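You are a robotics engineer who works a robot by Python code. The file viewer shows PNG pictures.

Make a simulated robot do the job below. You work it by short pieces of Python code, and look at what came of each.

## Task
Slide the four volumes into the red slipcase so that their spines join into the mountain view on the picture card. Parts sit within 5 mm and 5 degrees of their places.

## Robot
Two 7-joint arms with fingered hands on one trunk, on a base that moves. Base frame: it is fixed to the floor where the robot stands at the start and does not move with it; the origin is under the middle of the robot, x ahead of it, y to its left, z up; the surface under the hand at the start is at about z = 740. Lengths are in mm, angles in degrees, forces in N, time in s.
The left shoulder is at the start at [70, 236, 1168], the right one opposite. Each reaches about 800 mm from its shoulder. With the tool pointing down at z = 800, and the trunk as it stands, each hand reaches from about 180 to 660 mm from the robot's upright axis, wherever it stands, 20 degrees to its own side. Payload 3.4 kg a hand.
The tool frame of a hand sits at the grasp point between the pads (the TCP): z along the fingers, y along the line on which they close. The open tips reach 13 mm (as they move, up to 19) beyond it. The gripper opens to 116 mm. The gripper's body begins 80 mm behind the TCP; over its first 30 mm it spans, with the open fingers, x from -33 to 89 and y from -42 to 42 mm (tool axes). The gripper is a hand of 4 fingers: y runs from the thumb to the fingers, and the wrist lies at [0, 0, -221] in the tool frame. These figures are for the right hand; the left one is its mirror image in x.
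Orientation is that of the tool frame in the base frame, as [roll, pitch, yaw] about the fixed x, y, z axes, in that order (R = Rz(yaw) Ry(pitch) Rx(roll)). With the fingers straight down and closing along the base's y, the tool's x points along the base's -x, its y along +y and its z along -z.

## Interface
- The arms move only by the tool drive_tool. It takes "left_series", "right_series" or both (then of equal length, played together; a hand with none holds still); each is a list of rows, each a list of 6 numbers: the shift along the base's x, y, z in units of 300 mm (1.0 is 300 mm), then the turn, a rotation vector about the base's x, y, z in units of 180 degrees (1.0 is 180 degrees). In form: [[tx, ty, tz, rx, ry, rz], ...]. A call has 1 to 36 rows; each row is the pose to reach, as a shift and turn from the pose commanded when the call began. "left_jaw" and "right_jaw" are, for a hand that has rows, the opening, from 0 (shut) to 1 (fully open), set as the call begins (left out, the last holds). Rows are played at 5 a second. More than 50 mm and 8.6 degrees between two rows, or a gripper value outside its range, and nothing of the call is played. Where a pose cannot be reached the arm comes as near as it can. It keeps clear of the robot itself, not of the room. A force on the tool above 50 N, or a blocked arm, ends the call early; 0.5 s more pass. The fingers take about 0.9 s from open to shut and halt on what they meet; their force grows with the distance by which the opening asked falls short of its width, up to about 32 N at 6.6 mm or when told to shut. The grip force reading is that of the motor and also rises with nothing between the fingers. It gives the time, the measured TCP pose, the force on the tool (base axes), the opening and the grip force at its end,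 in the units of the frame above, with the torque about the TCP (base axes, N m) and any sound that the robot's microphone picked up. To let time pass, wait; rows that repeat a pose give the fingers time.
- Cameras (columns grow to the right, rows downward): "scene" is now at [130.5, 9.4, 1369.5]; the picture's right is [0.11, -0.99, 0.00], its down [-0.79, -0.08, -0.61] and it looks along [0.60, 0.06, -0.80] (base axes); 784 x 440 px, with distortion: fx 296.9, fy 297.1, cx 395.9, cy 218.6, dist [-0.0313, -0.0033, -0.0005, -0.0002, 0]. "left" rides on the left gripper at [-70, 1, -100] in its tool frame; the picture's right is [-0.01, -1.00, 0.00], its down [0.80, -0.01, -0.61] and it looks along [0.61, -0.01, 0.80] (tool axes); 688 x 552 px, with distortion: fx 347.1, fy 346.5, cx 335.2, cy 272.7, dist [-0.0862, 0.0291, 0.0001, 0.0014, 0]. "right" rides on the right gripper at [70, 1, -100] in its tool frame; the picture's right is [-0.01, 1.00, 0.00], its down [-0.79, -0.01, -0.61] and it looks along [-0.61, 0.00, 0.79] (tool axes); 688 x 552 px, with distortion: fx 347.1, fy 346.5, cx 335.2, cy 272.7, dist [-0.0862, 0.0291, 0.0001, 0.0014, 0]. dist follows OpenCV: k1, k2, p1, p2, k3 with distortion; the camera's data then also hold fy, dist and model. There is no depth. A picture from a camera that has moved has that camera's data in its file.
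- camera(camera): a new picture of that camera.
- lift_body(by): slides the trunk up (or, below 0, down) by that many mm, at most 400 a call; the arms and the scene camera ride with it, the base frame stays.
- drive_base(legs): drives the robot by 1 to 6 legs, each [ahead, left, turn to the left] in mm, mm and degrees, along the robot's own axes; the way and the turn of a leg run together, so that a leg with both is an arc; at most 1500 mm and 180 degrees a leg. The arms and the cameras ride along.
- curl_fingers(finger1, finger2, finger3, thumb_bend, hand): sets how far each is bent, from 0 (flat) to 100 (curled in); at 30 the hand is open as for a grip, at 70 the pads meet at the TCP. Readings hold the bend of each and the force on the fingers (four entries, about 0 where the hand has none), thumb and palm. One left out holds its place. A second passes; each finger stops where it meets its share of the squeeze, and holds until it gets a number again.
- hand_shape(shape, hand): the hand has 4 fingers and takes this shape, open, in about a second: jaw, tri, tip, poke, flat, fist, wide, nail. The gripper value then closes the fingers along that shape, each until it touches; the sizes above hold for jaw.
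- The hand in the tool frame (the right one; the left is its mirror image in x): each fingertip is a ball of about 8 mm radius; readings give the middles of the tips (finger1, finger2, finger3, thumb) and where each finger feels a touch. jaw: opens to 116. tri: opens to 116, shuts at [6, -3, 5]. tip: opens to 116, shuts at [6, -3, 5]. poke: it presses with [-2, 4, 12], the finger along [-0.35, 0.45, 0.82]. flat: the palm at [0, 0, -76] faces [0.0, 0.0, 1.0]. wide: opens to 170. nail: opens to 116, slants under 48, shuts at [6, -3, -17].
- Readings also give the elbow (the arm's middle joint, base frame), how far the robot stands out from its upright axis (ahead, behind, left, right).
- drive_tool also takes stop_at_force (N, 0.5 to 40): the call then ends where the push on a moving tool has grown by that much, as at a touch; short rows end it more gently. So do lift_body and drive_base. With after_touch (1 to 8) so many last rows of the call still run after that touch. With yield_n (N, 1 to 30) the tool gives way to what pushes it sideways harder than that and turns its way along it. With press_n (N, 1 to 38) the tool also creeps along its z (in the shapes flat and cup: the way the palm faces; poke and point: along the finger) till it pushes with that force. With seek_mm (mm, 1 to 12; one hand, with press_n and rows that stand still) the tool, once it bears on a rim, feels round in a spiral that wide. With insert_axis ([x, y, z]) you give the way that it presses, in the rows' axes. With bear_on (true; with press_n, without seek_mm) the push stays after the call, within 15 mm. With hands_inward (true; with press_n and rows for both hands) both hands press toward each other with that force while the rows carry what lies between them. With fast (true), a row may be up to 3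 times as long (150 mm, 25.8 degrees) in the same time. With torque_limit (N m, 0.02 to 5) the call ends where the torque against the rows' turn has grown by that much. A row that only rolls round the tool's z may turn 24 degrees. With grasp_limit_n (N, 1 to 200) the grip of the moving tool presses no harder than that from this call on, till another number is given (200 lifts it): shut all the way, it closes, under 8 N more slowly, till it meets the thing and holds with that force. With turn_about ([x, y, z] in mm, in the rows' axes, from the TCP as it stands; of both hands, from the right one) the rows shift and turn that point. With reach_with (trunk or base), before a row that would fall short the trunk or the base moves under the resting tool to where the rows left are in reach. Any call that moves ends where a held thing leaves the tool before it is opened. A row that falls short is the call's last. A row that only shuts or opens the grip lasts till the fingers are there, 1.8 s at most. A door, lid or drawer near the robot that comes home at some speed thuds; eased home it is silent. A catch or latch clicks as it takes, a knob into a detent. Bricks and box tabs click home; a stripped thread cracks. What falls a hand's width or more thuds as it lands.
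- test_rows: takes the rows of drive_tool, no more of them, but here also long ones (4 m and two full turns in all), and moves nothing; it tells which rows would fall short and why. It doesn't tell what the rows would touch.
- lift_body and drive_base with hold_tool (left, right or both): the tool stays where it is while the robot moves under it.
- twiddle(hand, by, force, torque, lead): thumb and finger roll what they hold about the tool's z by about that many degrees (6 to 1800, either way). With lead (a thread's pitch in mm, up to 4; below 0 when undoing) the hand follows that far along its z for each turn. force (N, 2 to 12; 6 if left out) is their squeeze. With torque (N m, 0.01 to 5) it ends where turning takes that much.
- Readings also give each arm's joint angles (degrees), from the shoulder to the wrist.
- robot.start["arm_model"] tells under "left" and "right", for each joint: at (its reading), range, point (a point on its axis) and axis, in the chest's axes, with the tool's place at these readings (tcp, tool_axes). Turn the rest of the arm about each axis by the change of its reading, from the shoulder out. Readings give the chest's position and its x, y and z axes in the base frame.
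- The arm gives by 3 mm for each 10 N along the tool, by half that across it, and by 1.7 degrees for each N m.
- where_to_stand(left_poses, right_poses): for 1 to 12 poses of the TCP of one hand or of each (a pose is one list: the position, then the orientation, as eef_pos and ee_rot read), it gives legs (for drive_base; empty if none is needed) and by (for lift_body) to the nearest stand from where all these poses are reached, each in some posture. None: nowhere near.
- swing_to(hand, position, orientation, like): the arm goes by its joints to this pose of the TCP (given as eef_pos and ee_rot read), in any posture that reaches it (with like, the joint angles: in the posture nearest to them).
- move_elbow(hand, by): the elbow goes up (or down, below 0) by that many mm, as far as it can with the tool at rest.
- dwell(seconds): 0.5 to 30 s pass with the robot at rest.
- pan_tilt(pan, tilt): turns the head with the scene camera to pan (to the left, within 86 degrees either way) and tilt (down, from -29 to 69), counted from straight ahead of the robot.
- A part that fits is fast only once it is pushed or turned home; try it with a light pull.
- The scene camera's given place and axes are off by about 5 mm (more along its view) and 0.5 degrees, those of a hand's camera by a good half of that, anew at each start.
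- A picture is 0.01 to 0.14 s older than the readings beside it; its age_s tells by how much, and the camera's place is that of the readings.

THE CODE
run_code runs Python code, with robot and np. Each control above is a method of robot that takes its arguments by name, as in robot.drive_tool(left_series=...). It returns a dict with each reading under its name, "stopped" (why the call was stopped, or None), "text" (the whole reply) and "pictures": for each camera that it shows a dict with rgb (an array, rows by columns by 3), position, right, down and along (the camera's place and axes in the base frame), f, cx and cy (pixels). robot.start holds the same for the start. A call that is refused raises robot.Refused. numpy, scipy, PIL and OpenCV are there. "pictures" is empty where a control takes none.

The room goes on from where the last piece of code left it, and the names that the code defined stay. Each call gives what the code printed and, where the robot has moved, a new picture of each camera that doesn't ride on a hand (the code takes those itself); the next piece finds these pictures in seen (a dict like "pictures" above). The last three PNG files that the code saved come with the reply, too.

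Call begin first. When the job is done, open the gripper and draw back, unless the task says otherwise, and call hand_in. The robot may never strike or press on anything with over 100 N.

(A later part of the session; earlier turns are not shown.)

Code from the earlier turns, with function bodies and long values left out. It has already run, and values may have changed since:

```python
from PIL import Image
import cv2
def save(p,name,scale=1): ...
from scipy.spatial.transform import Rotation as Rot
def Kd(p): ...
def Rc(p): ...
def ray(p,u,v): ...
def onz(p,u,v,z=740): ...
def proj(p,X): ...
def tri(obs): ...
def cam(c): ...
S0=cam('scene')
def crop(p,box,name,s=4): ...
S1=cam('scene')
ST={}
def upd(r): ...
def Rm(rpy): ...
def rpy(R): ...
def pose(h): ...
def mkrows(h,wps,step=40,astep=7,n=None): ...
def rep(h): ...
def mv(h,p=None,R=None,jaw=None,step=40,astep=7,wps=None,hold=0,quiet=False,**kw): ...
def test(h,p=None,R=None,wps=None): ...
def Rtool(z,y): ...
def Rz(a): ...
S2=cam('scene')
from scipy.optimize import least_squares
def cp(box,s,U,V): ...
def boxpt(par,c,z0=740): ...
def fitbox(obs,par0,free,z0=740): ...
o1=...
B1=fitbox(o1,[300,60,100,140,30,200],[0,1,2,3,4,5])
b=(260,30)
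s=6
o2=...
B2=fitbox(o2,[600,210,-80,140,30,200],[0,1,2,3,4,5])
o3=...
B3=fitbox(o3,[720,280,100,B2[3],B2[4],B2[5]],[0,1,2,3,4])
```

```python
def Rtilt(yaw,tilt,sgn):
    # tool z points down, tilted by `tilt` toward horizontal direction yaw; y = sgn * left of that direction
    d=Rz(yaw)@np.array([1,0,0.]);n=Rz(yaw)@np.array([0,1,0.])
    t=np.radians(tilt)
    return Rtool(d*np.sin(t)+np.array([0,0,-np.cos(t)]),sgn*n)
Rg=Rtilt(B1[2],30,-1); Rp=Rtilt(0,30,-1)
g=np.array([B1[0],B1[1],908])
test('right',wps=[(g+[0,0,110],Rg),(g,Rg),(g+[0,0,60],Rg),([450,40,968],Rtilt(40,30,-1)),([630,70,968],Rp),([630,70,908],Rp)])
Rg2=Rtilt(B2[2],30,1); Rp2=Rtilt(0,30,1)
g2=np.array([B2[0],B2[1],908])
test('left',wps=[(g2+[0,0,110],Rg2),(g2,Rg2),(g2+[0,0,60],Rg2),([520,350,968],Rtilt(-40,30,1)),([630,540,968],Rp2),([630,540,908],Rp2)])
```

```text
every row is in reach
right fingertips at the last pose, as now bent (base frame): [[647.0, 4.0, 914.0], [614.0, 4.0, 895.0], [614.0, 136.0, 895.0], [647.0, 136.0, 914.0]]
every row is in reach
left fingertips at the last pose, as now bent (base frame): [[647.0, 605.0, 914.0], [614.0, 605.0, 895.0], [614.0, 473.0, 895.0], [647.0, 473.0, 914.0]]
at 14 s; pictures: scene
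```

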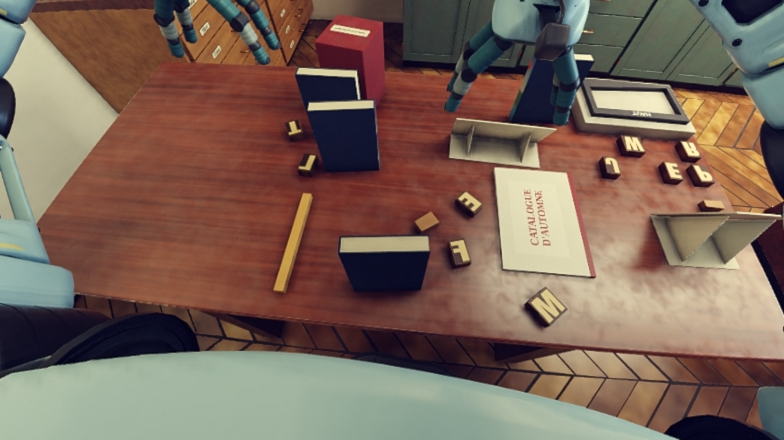

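```python
mv('left',g2+[0,0,110],Rg2,jaw=0.65)
L1=cam('left')
def draw(p,pars,name,s=1.5,z0=740,box=None,extra=None):
    im=p['rgb'].copy()
    if box is None: box=(0,0,im.shape[1],im.shape[0])
    im=np.array(Image.fromarray(im).crop(box).resize((int((box[2]-box[0])*s),int((box[3]-box[1])*s)),Image.BICUBIC))
    T=lambda uv:((uv-np.array(box[:2])+.5)*s-.5)
    for par in pars:
        zz=z0 if len(par)==6 else par[6]
        C=[(a,b,c) for a in(-1,1) for b in(-1,1) for c in(0,1)]
        for i,c1 in enumerate(C):
            for c2 in C[i+1:]:
                if sum(x!=y for x,y in zip(c1,c2))==1:
                    P=np.linspace(boxpt(par[:6],c1,zz),boxpt(par[:6],c2,zz),12)
                    Pc=(P-p['position'])@Rc(p).T
                    ok=(Pc[:,2]>10)&(np.hypot(Pc[:,0],Pc[:,1])<1.7*Pc[:,2])
                    if ok.sum()>1: cv2.polylines(im,[np.round(T(proj(p,P[ok]))*16).astype(np.int32)],False,(0,255,0),1,cv2.LINE_AA,4)
    if extra is not None:
        for uv in T(proj(p,extra)): cv2.circle(im,(int(round(uv[0])),int(round(uv[1]))),3,(0,255,255),1)
    Image.fromarray(im).save(name)
draw(L1,[B1,B2,B3],'l.png')
```

```text
left pos [ 607.4  217.3 1019.1] rot [179.8  30.3 103.1] F [-0.2  0.   0.1] M [0.02, -0.01, 0.02] w 75.2 g 0.0 q [  84.7   42.8  -71.1   65.   -75.4   84.4 -145. ] elb [ 287.2  401.7 1151.9]
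at 18 s; pictures: scene, l.png
```

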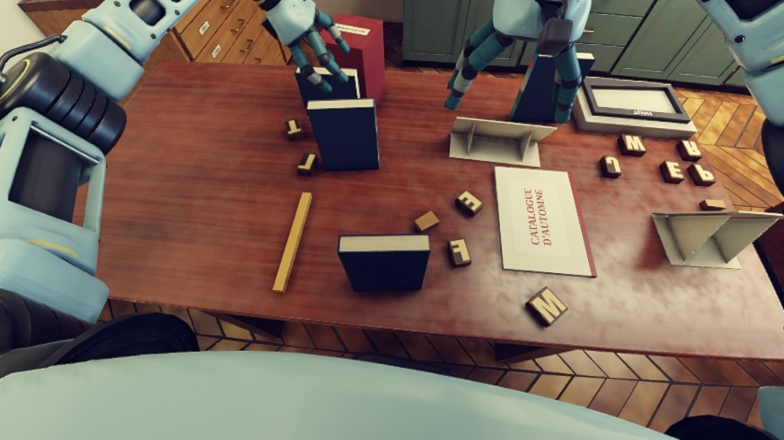

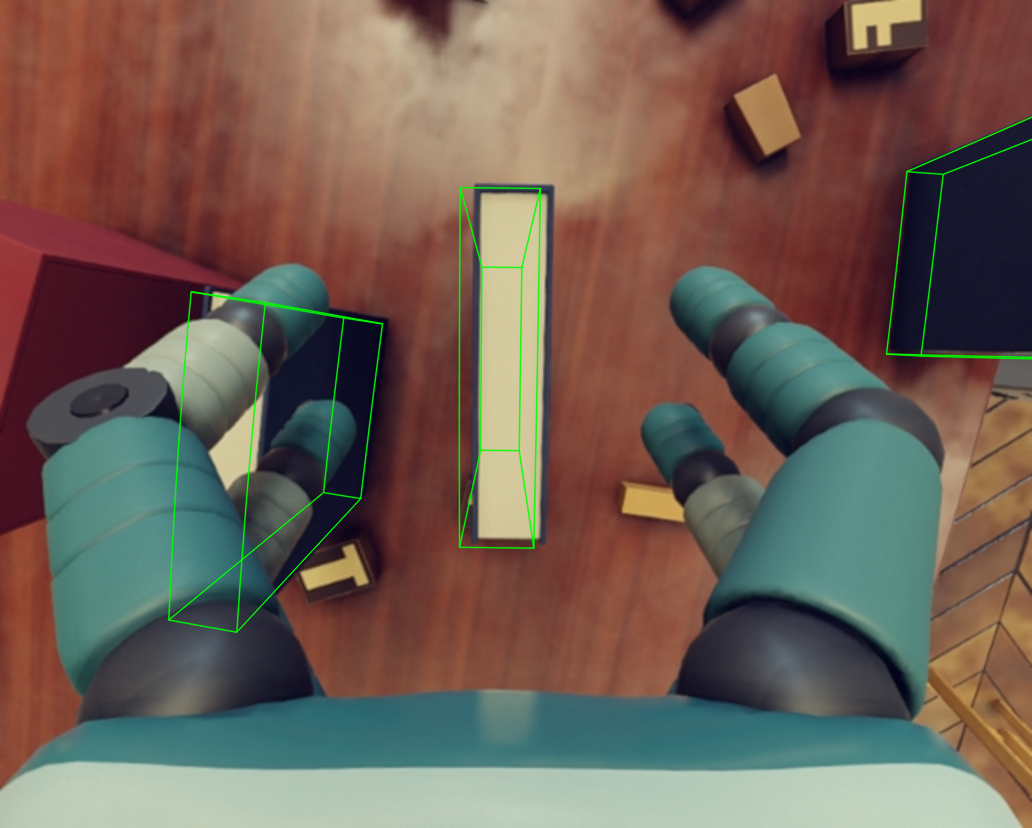

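```python
b=(0,0);s=1.5
o=[(L1,(1,1,1),cp(b,s,475,184)),(L1,(1,-1,1),cp(b,s,554,186)),(L1,(-1,1,1),cp(b,s,472,543)),(L1,(-1,-1,1),cp(b,s,546,543))]
B2h=fitbox(o,[610,218,-77,140,30,200],[0,1,2,3,4])
def tips(h):
    p,R=pose(h); return p+np.array(ST[h+'_fingertips'])@R.T
print(ST['left_fingertips'])
draw(L1,[B2h],'l.png',extra=tips('left'),s=2.5,box=(120,100,560,400))
```

```text
fit [605.4 215.1 -77.  140.4  30.  200. ] res [-0.1  0.3  0.1 -0.3  0.1 -0.3 -0.1  0.3]
[[-19.2, 44.4, 3.7], [19.0, 45.4, 4.2], [19.0, -44.8, 3.7], [-19.1, -45.4, 4.8]]
at 18 s; pictures: l.png
```

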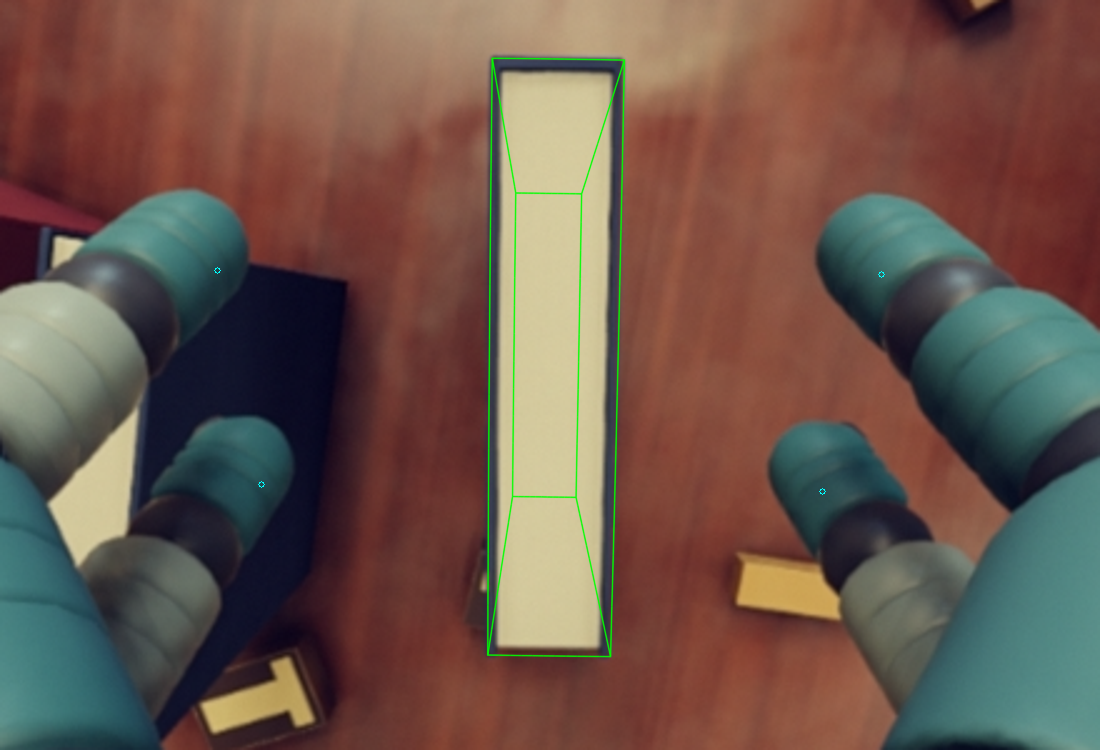

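```python
g2=np.array([603.6,214.7,908]); Rg2=Rtilt(-77,30,1)
mv('left',g2+[0,0,55],Rg2,step=30)
mv('left',g2,Rg2,step=20,stop_at_force=5)
mv('left',g2,Rg2,hold=1)
L=cam('left'); save(L,'l.png',1.2)
```

```text
left pos [603.7 214.  963.3] rot [180.   30.  103.1] F [-0.5  0.8 -0.1] M [0.03, -0.01, -0.02] w 75.2 g 0.0 q [  78.7   44.   -72.2   67.6  -76.8   78.7 -146.3] elb [ 282.7  403.2 1129.7]
left pos [602.  215.8 907.6] rot [-180.    29.9  103.2] F [-0.5  0.2 -0.1] M [-0.02, 0.0, 0.01] w 75.2 g 0.0 q [  73.2   43.3  -73.    66.1  -77.8   73.4 -149.8] elb [ 282.1  404.3 1111.9]
left pos [605.5 214.  907.3] rot [-179.9   29.9  102.8] F [-0.2 -0.2  0. ] M [0.02, 0.01, 0.01] w 75.2 g 0.0 q [  73.4   42.4  -73.    64.5  -77.6   73.9 -150.8] elb [ 283.5  397.3 1112.1]
at 22 s; pictures: scene, l.png
```

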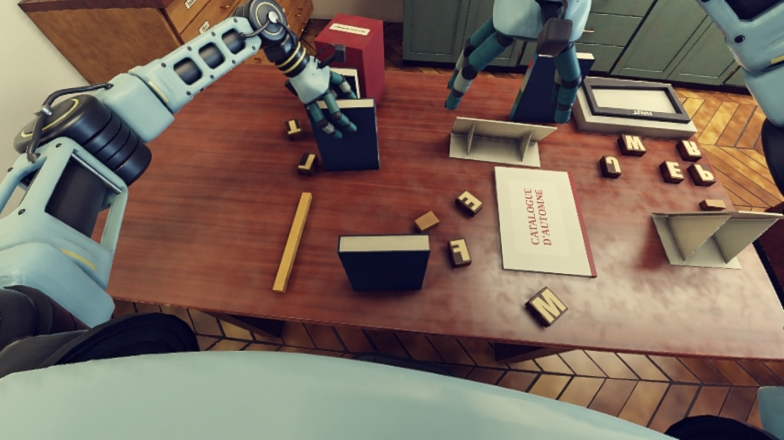

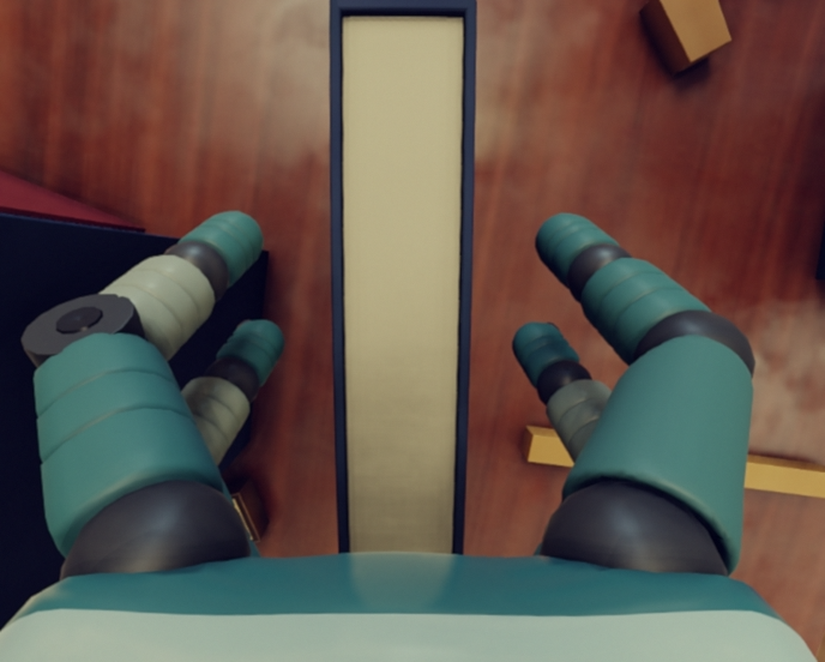

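```python
def grip(h,jaw,n=2,**kw):
    r=upd(robot.drive_tool(**{h+'_series':[[0]*6]*n,h+'_jaw':jaw},**kw))
    if r['stopped']: print('STOPPED',r['stopped'])
    rep(h); print('  tips',ST[h+'_fingertips'],'ff',ST[h+'_finger forces']); return r
def rel(h,d,R=None,**kw):
    p,R0=pose(h); return mv(h,p+np.array(d,float),None if R is None else R@R0,**kw)
rel('left',[-1,0,0])
r=grip('left',0); print(r['text'][:1200])
r=rel('left',[0,0,20],step=7,hold=3); print(ST['left_mean force'])
L=cam('left'); save(L,'l.png',1.2)
```

```text
left pos [604.1 213.7 907.8] rot [-179.9   29.9  102.8] F [-0.2 -0.1  0. ] M [-0.01, 0.02, -0.03] w 75.2 g 0.0 q [  73.3   42.9  -73.    65.4  -77.7   73.8 -150.4] elb [ 279.7  402.4 1108.9]
left pos [603.7 213.2 906.7] rot [180.   30.  102.6] F [0.5 0.1 0.4] M [0.05, -0.06, -0.03] w 26.3 g 31.7 q [  73.3   42.7  -73.    65.3  -77.8   73.7 -150.4] elb [ 284.3  402.6 1108.8]
  tips [[-19.3, 20.1, 3.8], [19.2, 19.7, 4.2], [18.5, -19.0, 5.3], [-18.8, -19.4, 4.1]] ff [28.7, 28.4, 27.4, 0.0, 29.7, 0.0]
t: 25.7
left_eef_pos: [603.7, 213.2, 906.7]
left_ee_rot: [180.0, 30.0, 102.6]
left_wrist_force: [0.5, 0.1, 0.4]
left_mean force: [0.02, -0.04, 0.03]
left_moment: [0.05, -0.06, -0.03]
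left_width: 26.3
left_grasp_force: 31.7
left_shape: jaw
left_bend: [62.0, 62.0, 63.0, 61.0]
left_finger forces: [28.7, 28.4, 27.4, 0.0, 29.7, 0.0]
left_fingertips: [[-19.3, 20.1, 3.8], [19.2, 19.7, 4.2], [18.5, -19.0, 5.3], [-18.8, -19.4, 4.1]]
left_touch: [[-18.8, 16.1, 4.0], [19.2, 14.7, 4.5], [18.9, -14.8, 3.6], [-19.6, -13.8, 4.3]]
left_joint angles: [73.3, 42.7, -73.0, 65.3, -77.8, 73.7, -150.4]
left_elbow: [284.3, 402.6, 1108.8]
right_eef_pos: [450.0, -64.4, 1110.5]
right_ee_rot: [-180.0, 0.0, 180.0]
right_wrist_force: [-0.5, 0.3, 0.2]
right_mean force: [0.01, 0.02, 0.0]
right_moment: [-0.01, -0.02, -0.01]
right_width: 116.3
right_grasp_force: 0.1
right_shape: jaw
right_bend: [30.0, 30.0, 30.0, 30.0]
right_finger forces: [0.0, 0.0, 0.0, 0.0, 0.0, 0.1]
right_fingertips: [[18.9, 65.9, 4.7], [-18.8, 65.6, 4.4], [-18.7, -66.6, 5.0], [19.2, -65.9, 4.9]]
right_joint angles: [95.2, 21.9, -66.1, 90.9, 95.6, -115.7, -18.7]
right_elbow: [331.2, -314.4, 1200.9]
left joints allow a turn about the tool's z of
left pos [606.2 214.8 927.1] rot [-179.9   29.9  102.7] F [-0.1  0.2 -5.5] M [0.01, -0.03, 0.01] w 26.7 g 32.0 q [  75.1   43.1  -72.4   65.9  -77.5   75.8 -149.3] elb [ 282.2  405.2 1116.3]
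[-0.21, -0.05, -5.28]
at 27 s; pictures: scene, l.png
```

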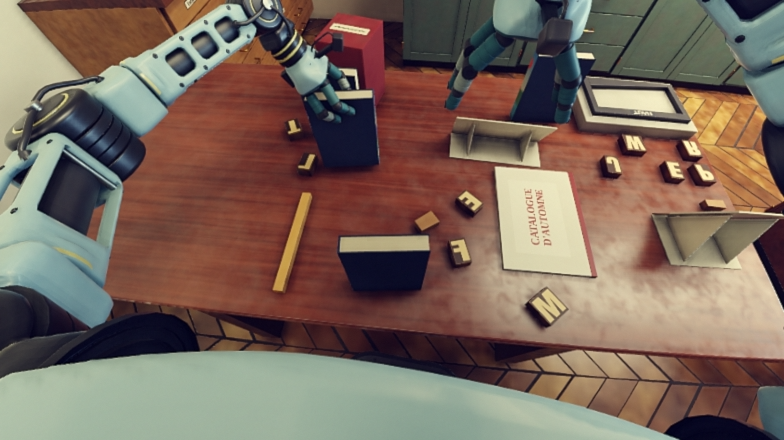

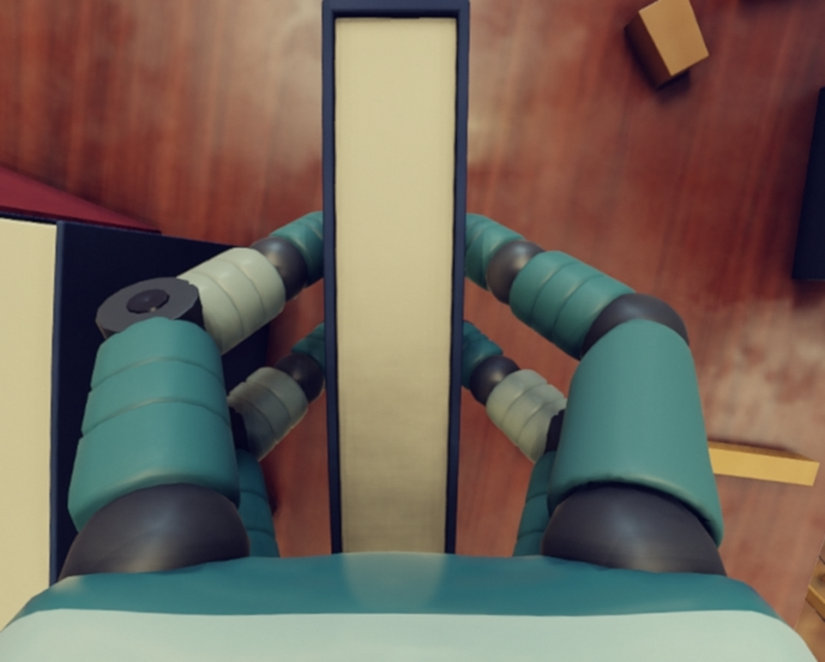

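```python
mv('left',wps=[([600,215,968],Rg2),([520,290,968],Rtilt(-60,30,1)),([530,450,968],Rtilt(-10,30,1)),([630,560,968],Rtilt(0,30,1))],step=30,astep=5)
mv('left',[630,560,920],Rtilt(0,30,1),step=15)
r=mv('left',[630,560,900],Rtilt(0,30,1),step=2,stop_at_force=4)
print(robot.dwell(seconds=0.5)['left_mean force'])
```

```text
left pos [631.2 561.5 967.3] rot [ 180.    29.8 -179.8] F [-0.7 -0.3 -6.4] M [0.0, -0.08, -0.01] w 26.9 g 31.9 q [  75.2   59.8  -63.8   48.4  -97.2   65.7 -104.8] elb [ 227.9  456.1 1143.9]
left pos [628.7 559.5 921.3] rot [-179.9   30.2  179.8] F [-0.8  0.7 -6.3] M [0.02, -0.01, 0.02] w 26.9 g 32.0 q [  69.1   59.9  -63.9   48.9  -95.2   59.6 -105.6] elb [ 221.5  458.9 1127.1]
STOPPED stopped in row 9 (left hand): the force on the tool changed by as much as was asked; the commanded pose now lies on the row's line, as far along as the tool got
left pos [628.9 557.  909.4] rot [-179.9   30.1  179.8] F [ 1.6  0.3 -2.7] M [0.04, -0.03, 0.01] w 26.9 g 32.2 q [  67.9   59.   -63.9   47.7  -94.8   58.2 -106.3] elb [ 225.8  455.9 1125.8]
[0.6, 0.62, -3.27]
at 37 s; pictures: scene
```

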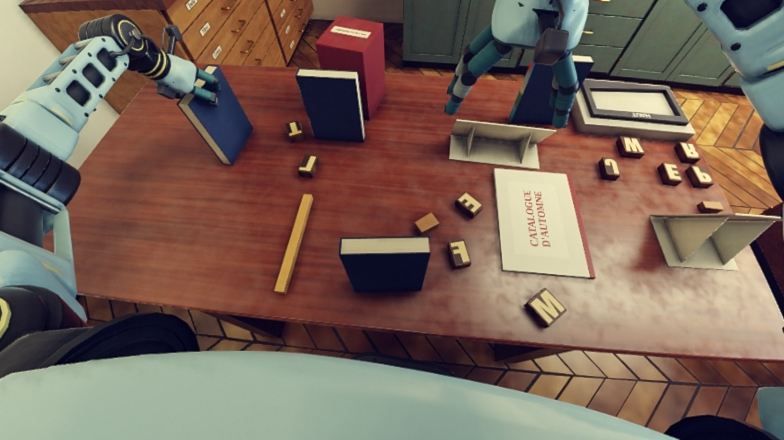

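```python
rel('left',[0,0,-1.5],hold=2); print(ST['left_mean force'])
grip('left',0.65,n=4)
rel('left',[-10,0,110],step=25)
L2=cam('left'); 
draw(L2,[[629,557,0,140,30,200]],'l.png',s=1.2)
```

```text
left pos [628.7 557.2 909.3] rot [-180.    30.1 -179.8] F [ 1.2  0.3 -1.7] M [0.06, -0.01, 0.0] w 26.9 g 31.9 q [  67.9   59.1  -64.    47.9  -95.1   58.1 -105.6] elb [ 225.8  455.9 1125.8]
[1.44, -0.17, -2.14]
left pos [628.  558.3 908.8] rot [-179.9   30.  -179.7] F [-0.3 -0.2  0.3] M [-0.01, 0.02, 0.0] w 74.1 g 0.1 q [  68.    58.8  -64.    47.4  -95.    58.2 -105.9] elb [ 225.8  455.9 1125.8]
  tips [[-18.3, 45.3, 4.7], [19.2, 45.1, 4.9], [18.8, -45.2, 5.6], [-19.1, -46.1, 4.0]] ff [0.1, 0.0, 0.0, 0.0, 0.1, 0.0]
left pos [ 616.7  558.3 1017.7] rot [ 180.    30.1 -179.7] F [-0.1 -1.1  0.2] M [0.02, -0.01, 0.01] w 74.1 g 0.0 q [  79.1   63.3  -62.4   54.4  -98.7   71.8 -101.6] elb [ 217.5  468.6 1158.8]
at 42 s; pictures: scene, l.png
```

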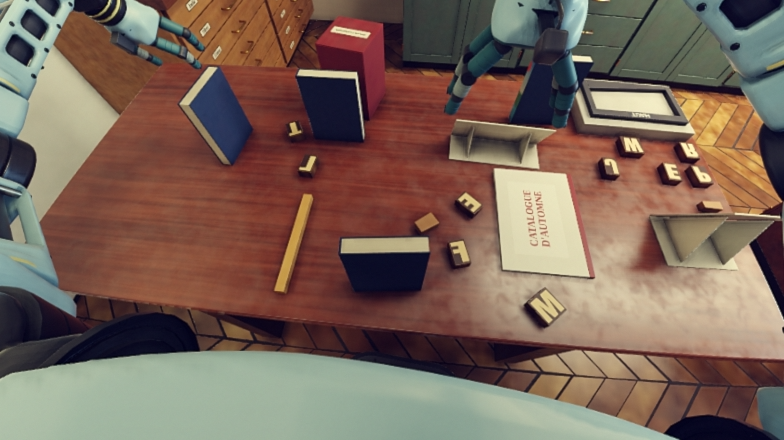

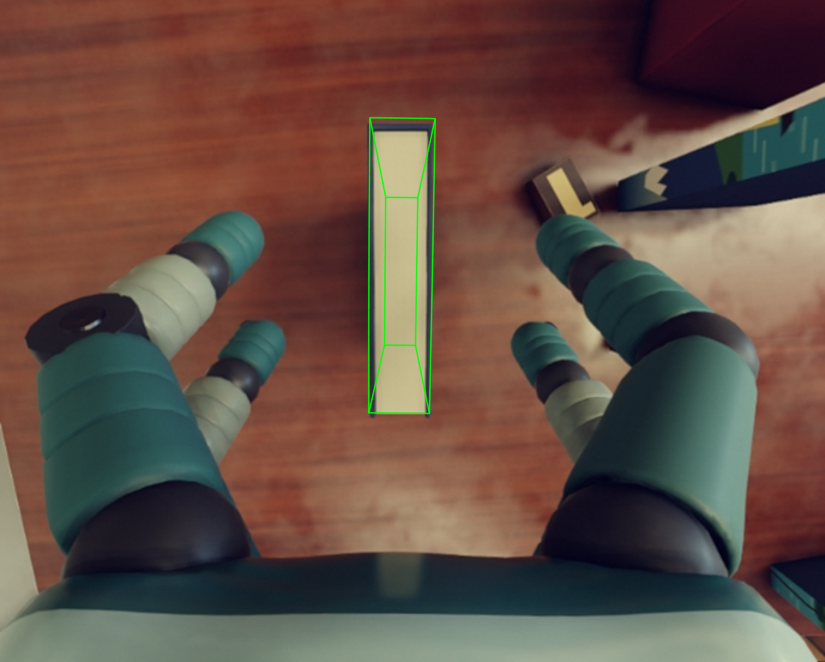

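```python
mv('left',[480,400,1080],Rtilt(0,30,1))
g=np.array([B1[0]-5,B1[1]-2,908]);Rg=Rtilt(B1[2],30,-1)
mv('right',g+[0,0,110],Rg,jaw=0.65)
R1=cam('right')
print(ST['right_fingertips'])
draw(R1,[B1],'r.png',extra=tips('right'),s=2.5,box=(120,100,560,400))
```

```text
left pos [ 480.9  399.4 1080. ] rot [179.7  30.  179.6] F [-0.6  0.1 -0.1] M [0.02, 0.0, -0.02] w 74.2 g 0.1 q [ 76.4  89.6 -57.6 116.9 -95.5  80.1 -62.6] elb [ 102.   509.2 1179.1]
right pos [ 305.7   63.5 1018.6] rot [-179.6  -30.   100.9] F [ 0.1 -0.4 -0.4] M [-0.02, 0.04, 0.01] w 74.9 g 0.1 q [ 87.3  29.6 -80.  124.2  96.7 -68.7  83.1] elb [ 323.8 -346.4 1162.8]
[[18.4, 46.1, 3.7], [-18.9, 44.9, 3.7], [-19.2, -45.6, 3.7], [18.9, -46.0, 5.7]]
at 46 s; pictures: scene, r.png
```

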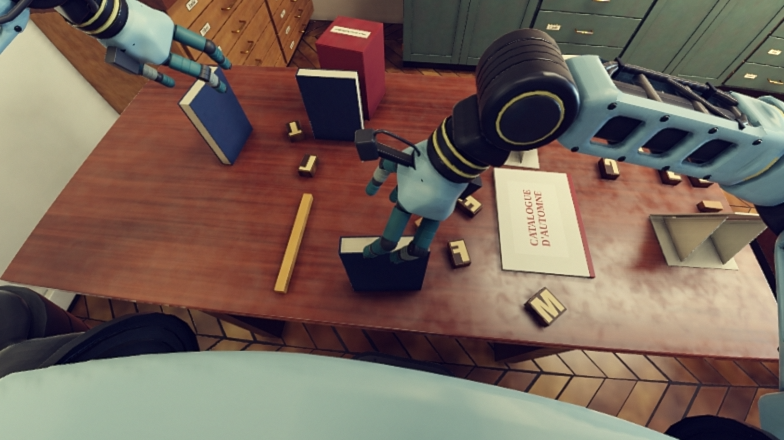

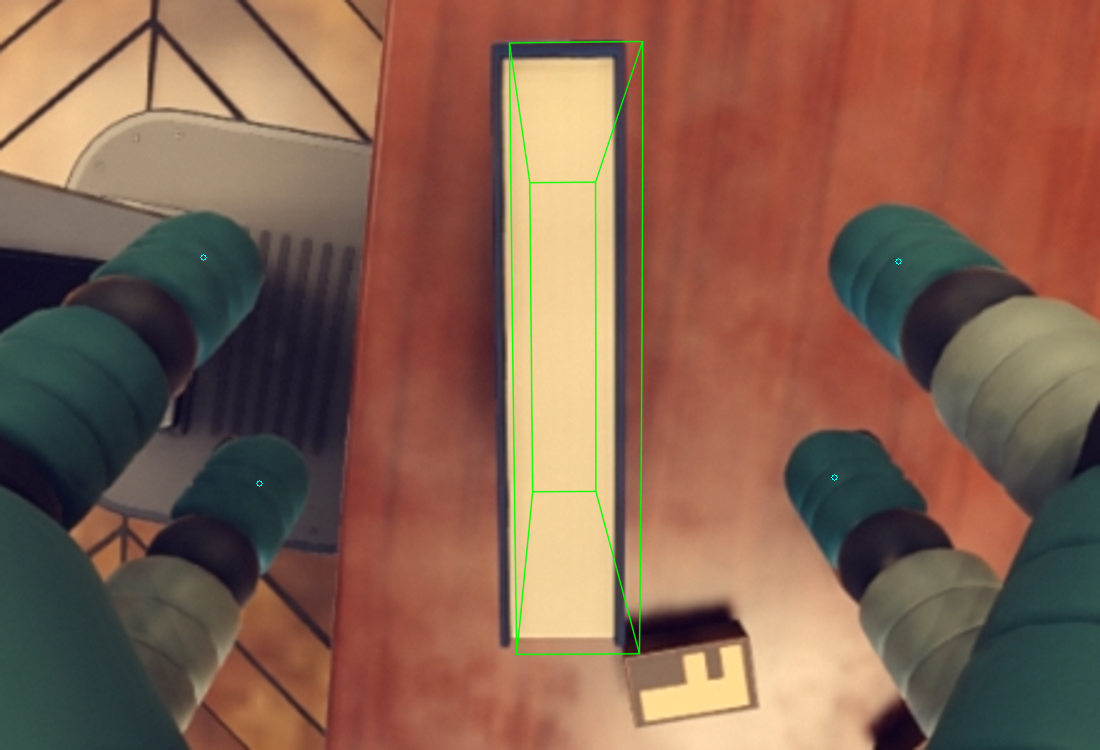

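```python
b=(120,100);s=2.5
o=[(R1,(1,1,1),cp(b,s,491,44)),(R1,(1,-1,1),cp(b,s,625,42)),(R1,(-1,1,1),cp(b,s,500,647)),(R1,(-1,-1,1),cp(b,s,625,647))]
B1h=fitbox(o,[310,65,101,140,30,200],[0,1,2,3,4])
g=np.array([B1h[0],B1h[1],908]);Rg=Rtilt(B1h[2],30,-1)
mv('right',g+[0,0,55],Rg,step=30)
r=mv('right',g,Rg,step=20,stop_at_force=5)
R=cam('right'); save(R,'r.png',1.2)
```

```text
fit [308.1  65.9 101.2 139.5  29.9 200. ] res [-0.1 -0.   0.1  0.   0.1  0.1 -0.1 -0.2]
right pos [307.5  64.6 963.8] rot [-180.   -29.9  101.2] F [-0.1 -0.4  1.4] M [0.02, -0.01, 0.0] w 74.9 g 0.0 q [ 81.9  30.4 -85.7 124.8  88.  -64.4  82. ] elb [ 319.2 -350.8 1137.3]
right pos [306.8  65.8 908. ] rot [-180.   -29.9  101.3] F [ 0.3 -1.3 -0.2] M [-0.02, -0.01, 0.0] w 74.9 g 0.1 q [ 75.9  30.  -92.  122.3  79.5 -59.3  80.1] elb [ 312.9 -347.2 1117.3]
at 51 s; pictures: scene, r.png
```

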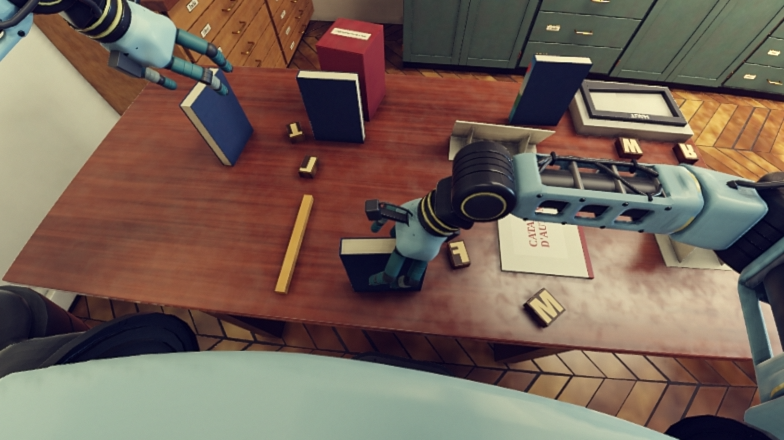

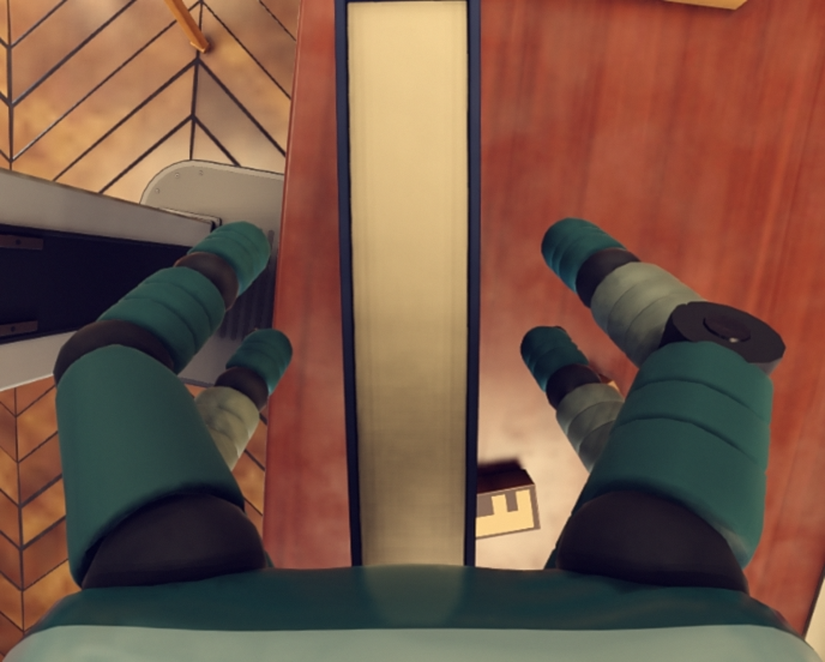

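```python
rel('right',[1,0,0])
grip('right',0)
rel('right',[0,0,20],step=7,hold=3); print(ST['right_mean force'])
assert ST['right_mean force'][2]<-3
mv('right',wps=[([308,66,968],Rg),([450,70,968],Rtilt(40,30,-1)),([520,80,968],Rtilt(0,30,-1)),([630,85,968],Rtilt(0,30,-1))],step=30,astep=5)
mv('right',[630,85,920],Rtilt(0,30,-1),step=15)
r=mv('right',[630,85,900],Rtilt(0,30,-1),step=2,stop_at_force=4)
print(robot.dwell(seconds=0.5)['right_mean force'])
```

```text
right pos [308.8  67.6 907.5] rot [-180.   -29.9  101.2] F [ 0.1 -0.6  0.4] M [0.0, 0.01, 0.01] w 74.9 g 0.1 q [ 75.8  30.  -92.  122.1  79.5 -59.2  79.9] elb [ 314.2 -349.2 1110.2]
right pos [309.   68.  907.1] rot [179.9 -29.9 101.3] F [ 0.2  0.4 -0.3] M [0.01, -0.05, 0.06] w 25.5 g 32.2 q [ 75.8  29.9 -92.1 122.1  79.4 -59.2  80. ] elb [ 314.2 -349.2 1110.2]
  tips [[19.6, 21.3, 3.9], [-18.7, 20.7, 4.1], [-19.1, -17.8, 3.4], [18.6, -18.0, 4.0]] ff [29.1, 28.8, 27.0, 0.0, 30.9, 0.0]
right pos [309.3  66.2 926.8] rot [-180.   -29.9  101.2] F [ 0.2  0.8 -5.6] M [0.02, 0.0, 0.02] w 25.5 g 32.3 q [ 77.5  30.1 -89.9 123.2  82.  -61.1  80.7] elb [ 314.  -347.6 1122.6]
[0.17, 0.29, -5.8]
right pos [629.7  83.7 968.6] rot [179.3 -29.9   0.2] F [-0.5  0.1 -5.7] M [0.02, -0.01, -0.01] w 25.5 g 31.8 q [ 84.6  -9.9 -82.6  49.5  54.3 -77.9 151. ] elb [ 332.7 -162.8 1155.5]
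right pos [629.4  86.1 921. ] rot [-179.9  -30.3    0. ] F [-0.6 -1.  -5.3] M [0.01, 0.04, -0.02] w 25.5 g 32.3 q [ 82.  -10.4 -89.1  47.9  55.4 -71.3 153.9] elb [ 334.3 -157.9 1137.1]
STOPPED stopped in row 10 (right hand): the force on the tool changed by as much as was asked; the commanded pose now lies on the row's line, as far along as the tool got
right pos [629.6  85.8 907.2] rot [-180.   -30.4    0. ] F [-0.2  0.5 -3.2] M [-0.05, 0.0, -0.02] w 24.8 g 32.0 q [ 80.4 -11.  -89.4  46.3  54.3 -69.9 153.7] elb [ 326.8 -155.7 1129. ]
[0.14, 0.19, -2.6]
at 66 s; pictures: scene
```

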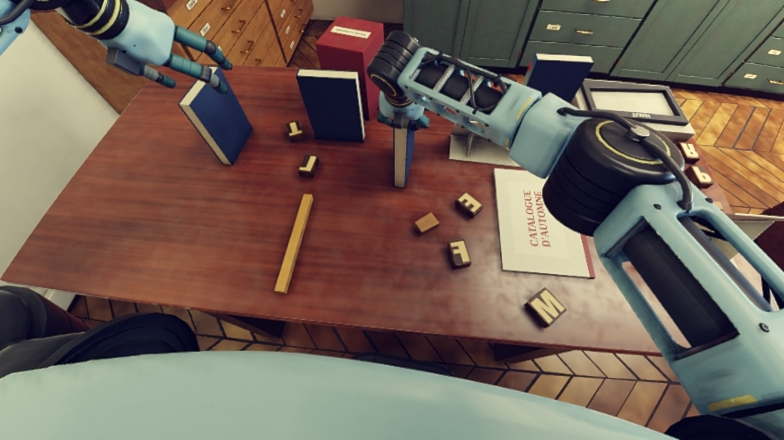

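```python
rel('right',[0,0,-1.5],hold=2); print(ST['right_mean force'])
grip('right',0.65,n=4)
rel('right',[-10,0,110],step=25)
R2=cam('right'); 
draw(R2,[[630,86,0,140,30,200]],'r.png',s=1.2)
mv('right',[450,-150,1080],Rtilt(0,30,-1))
print(ST['stands out'])
```

```text
right pos [631.   87.7 906.2] rot [-179.9  -30.4   -0.1] F [-0.4 -0.1 -1. ] M [0.05, 0.0, 0.04] w 24.8 g 31.9 q [ 80.4 -10.8 -89.4  46.6  54.3 -69.8 153.8] elb [ 328.2 -156.6 1130.1]
[-0.27, 0.17, -1.0]
right pos [630.6  87.6 906.4] rot [-180.   -30.4   -0.1] F [-0.1 -0.2 -0.3] M [0.02, 0.06, -0.01] w 76.1 g 0.1 q [ 80.4 -10.9 -89.3  46.5  54.3 -70.  153.7] elb [ 329.3 -156.1 1130.2]
  tips [[19.5, 45.5, 5.1], [-19.0, 46.0, 3.8], [-19.3, -45.6, 4.7], [18.8, -45.6, 5.1]] ff [0.0, 0.1, 0.1, 0.0, 0.0, 0.0]
right pos [ 621.5   86.2 1016.3] rot [180.  -29.9   0. ] F [-0.1  0.2  0.3] M [0.02, -0.02, 0.03] w 76.1 g 0.1 q [ 90.   -8.8 -81.6  52.3  58.7 -81.7 151.2] elb [ 334.7 -165.8 1176.7]
right pos [ 451.  -148.5 1079.5] rot [-179.7  -30.1    0.1] F [ 0.3  0.4 -0.3] M [0.01, 0.0, -0.03] w 76.1 g 0.0 q [ 90.   51.5 -69.5 130.2  73.5 -98.2 164. ] elb [ 261.2 -430.8 1184.2]
[511.0, 263.0, 572.0, 501.0]
at 73 s; pictures: scene, r.png
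```

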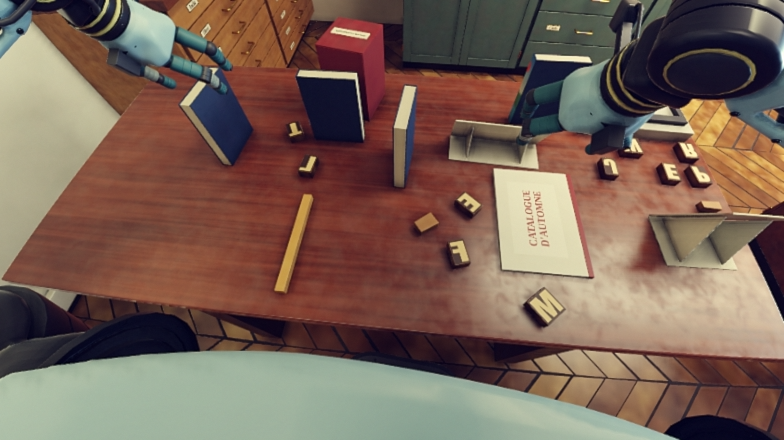

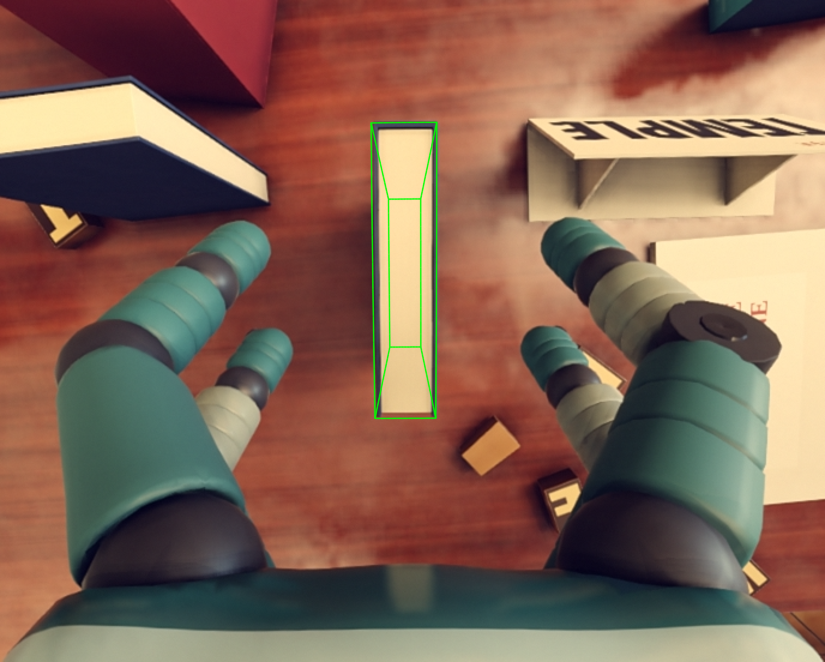

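```python
upd(robot.lift_body(by=100))
test('left',[520,200,1170],Rtilt(0,70,1)); test('right',[520,-200,1170],Rtilt(0,70,-1))
mv('left',[520,200,1170],Rtilt(0,70,1)); mv('right',[520,-200,1170],Rtilt(0,70,-1))
print(ST['stands out'])
for h in('left','right'):
    r=upd(robot.move_elbow(hand=h,by=-200)); print(r['stopped']); rep(h)
print(ST['stands out'],ST['chest position'])
```

```text
every row is in reach
left fingertips at the last pose, as now bent (base frame): [[532.0, 245.0, 1186.0], [519.0, 245.0, 1150.0], [519.0, 155.0, 1150.0], [531.0, 154.0, 1186.0]]
every row is in reach
right fingertips at the last pose, as now bent (base frame): [[532.0, -245.0, 1186.0], [518.0, -246.0, 1150.0], [519.0, -154.0, 1150.0], [532.0, -154.0, 1186.0]]
left pos [ 519.3  200.3 1170.6] rot [180.   70.1 179.8] F [-0.1  0.2  0.2] M [-0.01, -0.02, 0.03] w 74.2 g 0.0 q [ 103.7   68.  -110.9  142.2 -165.2   71.5    3.1] elb [ 196.3  480.5 1295.4]
right pos [ 519.8 -199.8 1169.6] rot [-179.7  -70.    -0.5] F [-0.3  0.   0.2] M [0.03, 0.02, 0.0] w 76.1 g 0.1 q [ 74.4  68.6 -80.3 142.   14.  -74.6 172.7] elb [ 194.7 -478.  1240.7]
[543.0, 263.0, 543.0, 542.0]
None
left pos [ 519.5  200.3 1170.6] rot [-180.    69.9  179.8] F [ 1.  -0.3  0.6] M [0.02, 0.01, -0.02] w 74.2 g 0.0 q [ 105.8   67.9 -111.6  142.1 -163.6   71.3    2.8] elb [ 197.2  478.2 1295.4]
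None
right pos [ 520.5 -197.9 1168. ] rot [-179.8  -70.    -0.4] F [0.  0.  0.4] M [-0.01, -0.04, 0.0] w 76.1 g 0.0 q [ 13.3  29.4 -17.7 141.8   0.  -80.5 124. ] elb [ 152.2 -364.5 1043.3]
[543.0, 263.0, 544.0, 432.0] [2.4, 0.3, 1272.5]
at 83 s; pictures: scene
```

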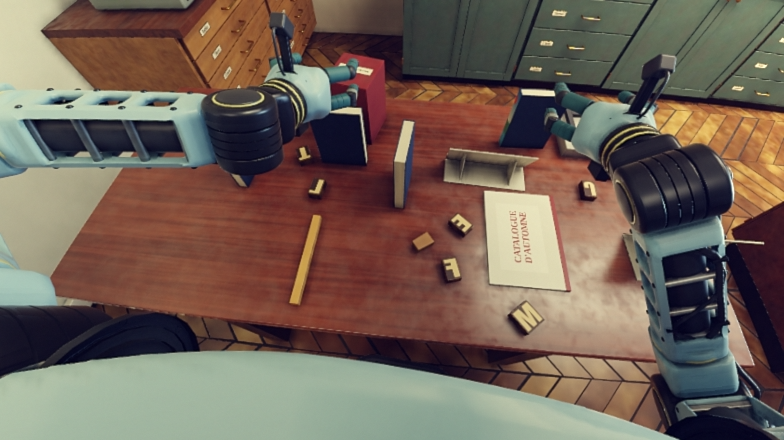

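```python
AM=robot.start['arm_model']
def fk(h,q,allp=False):
    m=AM[h];R=np.eye(3);t=np.zeros(3);pts=[]
    for i in range(7):
        a=np.array(m['axis'][i]);p=np.array(m['point'][i])
        pts.append(R@p+t)
        Ri=Rot.from_rotvec(a/np.linalg.norm(a)*np.radians(q[i]-m['at'][i])).as_matrix()
        t=R@(p-Ri@p)+t;R=R@Ri
    P=R@np.array(m['tcp'])+t;RR=R@np.array(m['tool_axes']).T
    return (P,RR,pts) if allp else (P,RR)
def chest(): return np.array(ST['chest position']),np.array(ST['chest axes']).T
def ik(h,p,R,q0,ch=None,w=0.02):
    c,C=ch or chest(); pl=C.T@(np.array(p)-c);Rl=C.T@R
    rg=np.array(AM[h]['range']);q0=np.clip(np.array(q0,float),rg[:,0]+1,rg[:,1]-1)
    def f(q):
        P,RR=fk(h,q);return np.concatenate([P-pl,200*Rot.from_matrix(RR@Rl.T).as_rotvec(),w*(q-q0)])
    s=least_squares(f,q0,bounds=(rg[:,0],rg[:,1]))
    P,RR,pts=fk(h,s.x,True)
    return s.x,np.linalg.norm(s.fun[:6]),c+C@pts[3]
for h in('left','right'):
    c,C=chest();P,RR=fk(h,ST[h+'_joint angles']);print(c+C@P,rpy(C@RR),ST[h+'_eef_pos'])
for j7 in(-120,0,120):
  for sg in (1,-1):
    print('L',sg,ik('left',[540,220,1170],Rtilt(0,80,sg),[10,10,0,140,0,-70,j7]))
    print('R',sg,ik('right',[540,-220,1170],Rtilt(0,80,sg),[10,10,0,140,0,-70,j7]))
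```

```text
[ 516.9  199.7 1172.7] [179.8  70.1 179.7] [519.6, 200.6, 1170.5]
[ 517.2 -200.2 1170. ] [-179.8  -70.    -0.4] [520.5, -197.9, 1168.0]
L 1 (array([  94.2,   70.7, -109.2,  138. ,   -4.3,  -66.8, -172. ]), np.float64(0.0927679499376326), array([ 185.1,  484.6, 1272.3]))
R 1 (array([  0.1, -11.7,  -0.7, 138.1,  -3.3, -58.1, -99.7]), np.float64(0.006425362406341766), array([  98.4, -180.9, 1004.9]))
L -1 (array([  0.2, -11.7,  -0.4, 138. ,  -2.9, -58.1, -99.8]), np.float64(0.00630507692633902), array([  98.7,  180.1, 1005. ]))
R -1 (array([  94.5,   70.4, -109.4,  138. ,   -4.1,  -67.1, -172. ]), np.float64(0.09099136708439082), array([ 186.5, -485.4, 1272.3]))
L 1 (array([  0.4, -23. ,   2.6, 138. ,  -1.7, -57.7,  67.9]), np.float64(0.014659899809775603), array([  99.5,  129.9, 1020.6]))
R 1 (array([ 10. ,  43.1, -19.8, 138.1,  -6.3, -62.8, -40.8]), np.float64(0.005163901447758698), array([ 131.6, -416.6, 1074.1]))
L -1 (array([  9.8,  43.4, -19.5, 138. ,  -6.1, -62.5, -40.7]), np.float64(0.0051911987281356795), array([ 130.7,  416.3, 1075.1]))
R -1 (array([  0.3, -23. ,   2.3, 138.1,  -2.1, -57.6,  68. ]), np.float64(0.014844058333163488), array([  99.1, -131. , 1020.5]))
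L 1 (array([  2.4,  17.8,  -8.6, 138. ,  -5.3, -60.1, 111.8]), np.float64(0.0033355500135987017), array([ 108.7,  314.9, 1012.5]))
R 1 (array([-15.8, -23. ,   2.2, 123.6,  76. , -10.2, 172. ]), np.float64(99.34236565334652), array([  28. , -130.9, 1022.1]))
L -1 (array([-15.7, -23. ,   2.5, 123.6,  76.1, -10.4, 172. ]), np.float64(99.44290006308037), array([  28.4,  129.8, 1022. ]))
R -1 (array([  2.6,  17.7,  -8.9, 138.1,  -5.6, -60.3, 111.9]), np.float64(0.0033132171585662246), array([ 109.4, -315.5, 1012.1]))
at 83 s; pictures: none, as the robot has not moved
```

```python
def swing(h,p,R,like=None):
    a=dict(hand=h,position=[float(x) for x in p],orientation=[float(x) for x in rpy(R)])
    if like is not None: a['like']=[float(x) for x in like]
    r=upd(robot.swing_to(**a))
    if r['stopped']: print('STOPPED',r['stopped'])
    rep(h); return r
try:
    swing('left',[540,220,1170],Rtilt(0,80,1),[2,10,-5,138,-3,-60,103])
except robot.Refused as e: print(e)
try:
    swing('right',[540,-220,1170],Rtilt(0,80,-1),[2,10,-5,138,-3,-60,103])
except robot.Refused as e: print(e)
print(ST['stands out'])
```

```text
left pos [ 540.6  218.4 1169.3] rot [179.6  80.  179.8] F [-0.1 -0.8  0.4] M [-0.02, -0.02, -0.01] w 74.6 g 0.0 q [ -42.9  128.5   25.4  138.9   -1.5  -68.8 -145.3] elb [ 207.6  441.8 1388.3]
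right pos [ 540.  -219.2 1169.7] rot [178.9 -79.8   1.1] F [ 0.4 -1.5  0.2] M [-0.03, -0.03, -0.01] w 76.1 g 0.0 q [  1.6  14.8  -7.6 138.8  -5.2 -60.2 108.4] elb [ 107.4 -303.1 1009.9]
[559.0, 263.0, 517.0, 360.0]
at 89 s; pictures: scene
```

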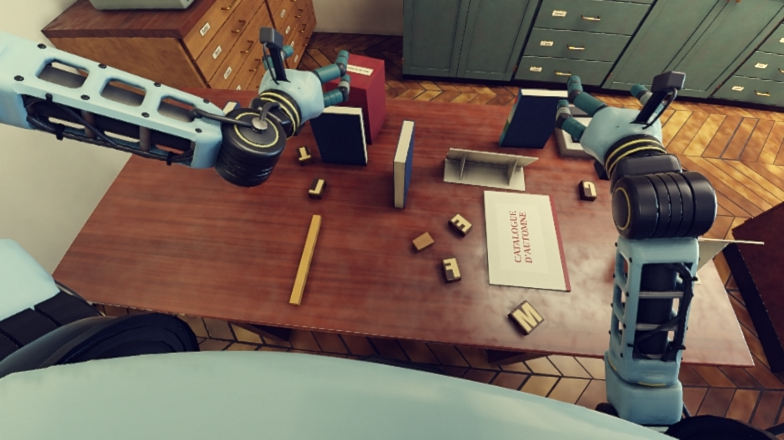

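```python
def fkw(h,q):
    c,C=chest();P,RR=fk(h,q);return c+C@P,C@RR
print(fkw('left',ST['left_joint angles'])[0],rpy(fkw('left',ST['left_joint angles'])[1]))
q=[-10,60,0,138,-2,-62,-60]
P,RR=fkw('left',q);print(P,rpy(RR))
qq,e,el=ik('left',[540,220,1170],Rtilt(0,80,-1),[2,17,-8,138,-5,-60,-68]);print(qq,e,el)
try:
    swing('left',[540,220,1170],Rtilt(0,80,-1),qq)
except robot.Refused as e: print(e)
print(ST['stands out'])
```

```text
[ 536.8  219.4 1171.5] [179.2  80.1 179.4]
[ 520.2  343.4 1138.4] [-115.6  -53.1  -55.5]
[  2.4  17.4  -8.5 138.   -5.3 -60.1 -68.6] 0.0001255846752030791 [ 108.6  313.3 1011.9]
left pos [ 540.5  218.6 1169.7] rot [178.8 -79.9   1.6] F [-0.2 -0.3  1. ] M [0.04, 0.0, 0.0] w 74.6 g 0.0 q [ 42.8  68.2 -55.6 138.9  -5.2 -66.4  -9.8] elb [ 165.   480.3 1194.1]
[559.0, 263.0, 550.0, 359.0]
at 92 s; pictures: scene
```

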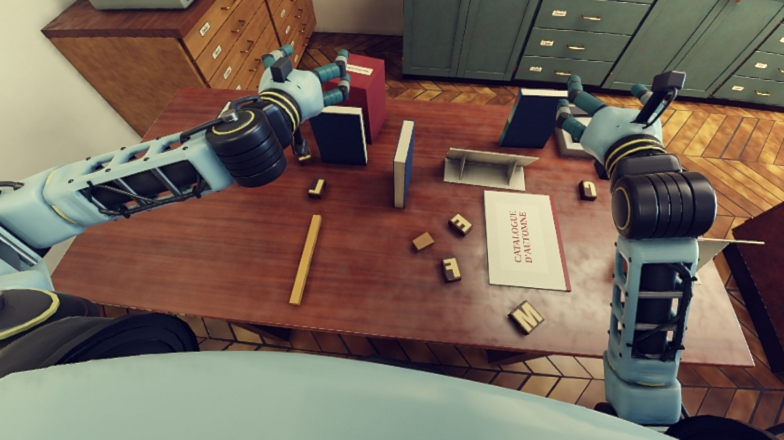

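```python
r=upd(robot.move_elbow(hand='left',by=-190)); print(r['stopped']); rep('left')
def roll(h,ang,astep=15):
    p,R=pose(h);z=R[:,2];n=int(np.ceil(abs(ang)/astep))
    rows=[[0,0,0]+[float(x) for x in z*ang*i/n/180] for i in range(1,n+1)]
    r=upd(robot.drive_tool(**{h+'_series':rows}))
    if r['stopped']: print('STOPPED',r['stopped'])
    rep(h);return r
q=np.array(ST['left_joint angles']);q2=q.copy();q2[6]+=10
print(Rot.from_matrix(fk('left',q)[1].T@fk('left',q2)[1]).as_rotvec(degrees=True))
```

```text
None
left pos [ 540.   219.7 1169.3] rot [179.6 -80.    0.3] F [-0.5  0.7 -0.3] M [0.0, -0.02, 0.01] w 74.6 g 0.1 q [  1.4  12.2  -6.9 138.7  -4.9 -59.8 -74.2] elb [ 104.5  291.9 1002.1]
[ -0.  -0. -10.]
at 94 s; pictures: scene
```

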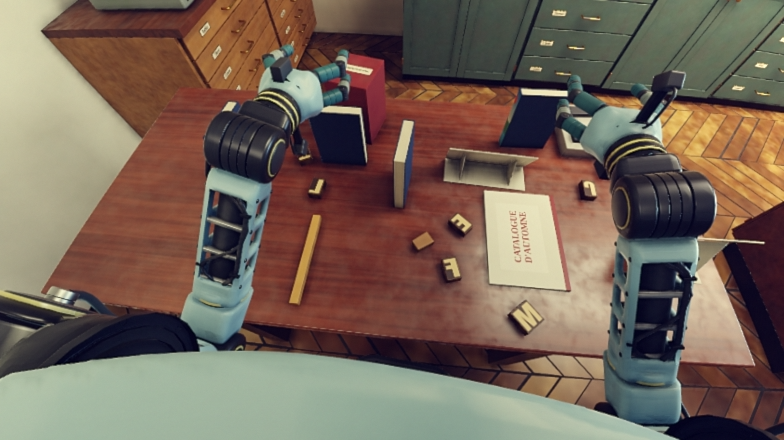

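```python
roll('left',-180)
print(ST['stands out'])
upd(robot.lift_body(by=60))
def drive(legs,**kw):
    r=upd(robot.drive_base(legs=legs,**kw))
    if r['stopped']: print('STOPPED',r['stopped'])
    print('base',ST['robot x, y, heading'],ST['stands out']); return r
robot.pan_tilt(pan=-60,tilt=45)
drive([[-150,0,0],[0,0,4.7],[0,-600,0]])
robot.pan_tilt(pan=-35,tilt=45)
S3=cam('scene');save(S3,'s.png',2)
```

```text
left pos [ 539.8  219.2 1169. ] rot [-179.2   79.7 -179.4] F [ 0.2 -0.4  0.7] M [-0.03, 0.01, 0.0] w 74.6 g 0.0 q [ -0.1  -9.5  -1.  138.7  -2.8 -58.7  82.4] elb [  95.7  192.2 1002.3]
[559.0, 263.0, 296.0, 360.0]
base [-103.8, -593.7, 4.7] [559.0, 263.0, 293.0, 362.0]
at 106 s; pictures: scene, s.png
```

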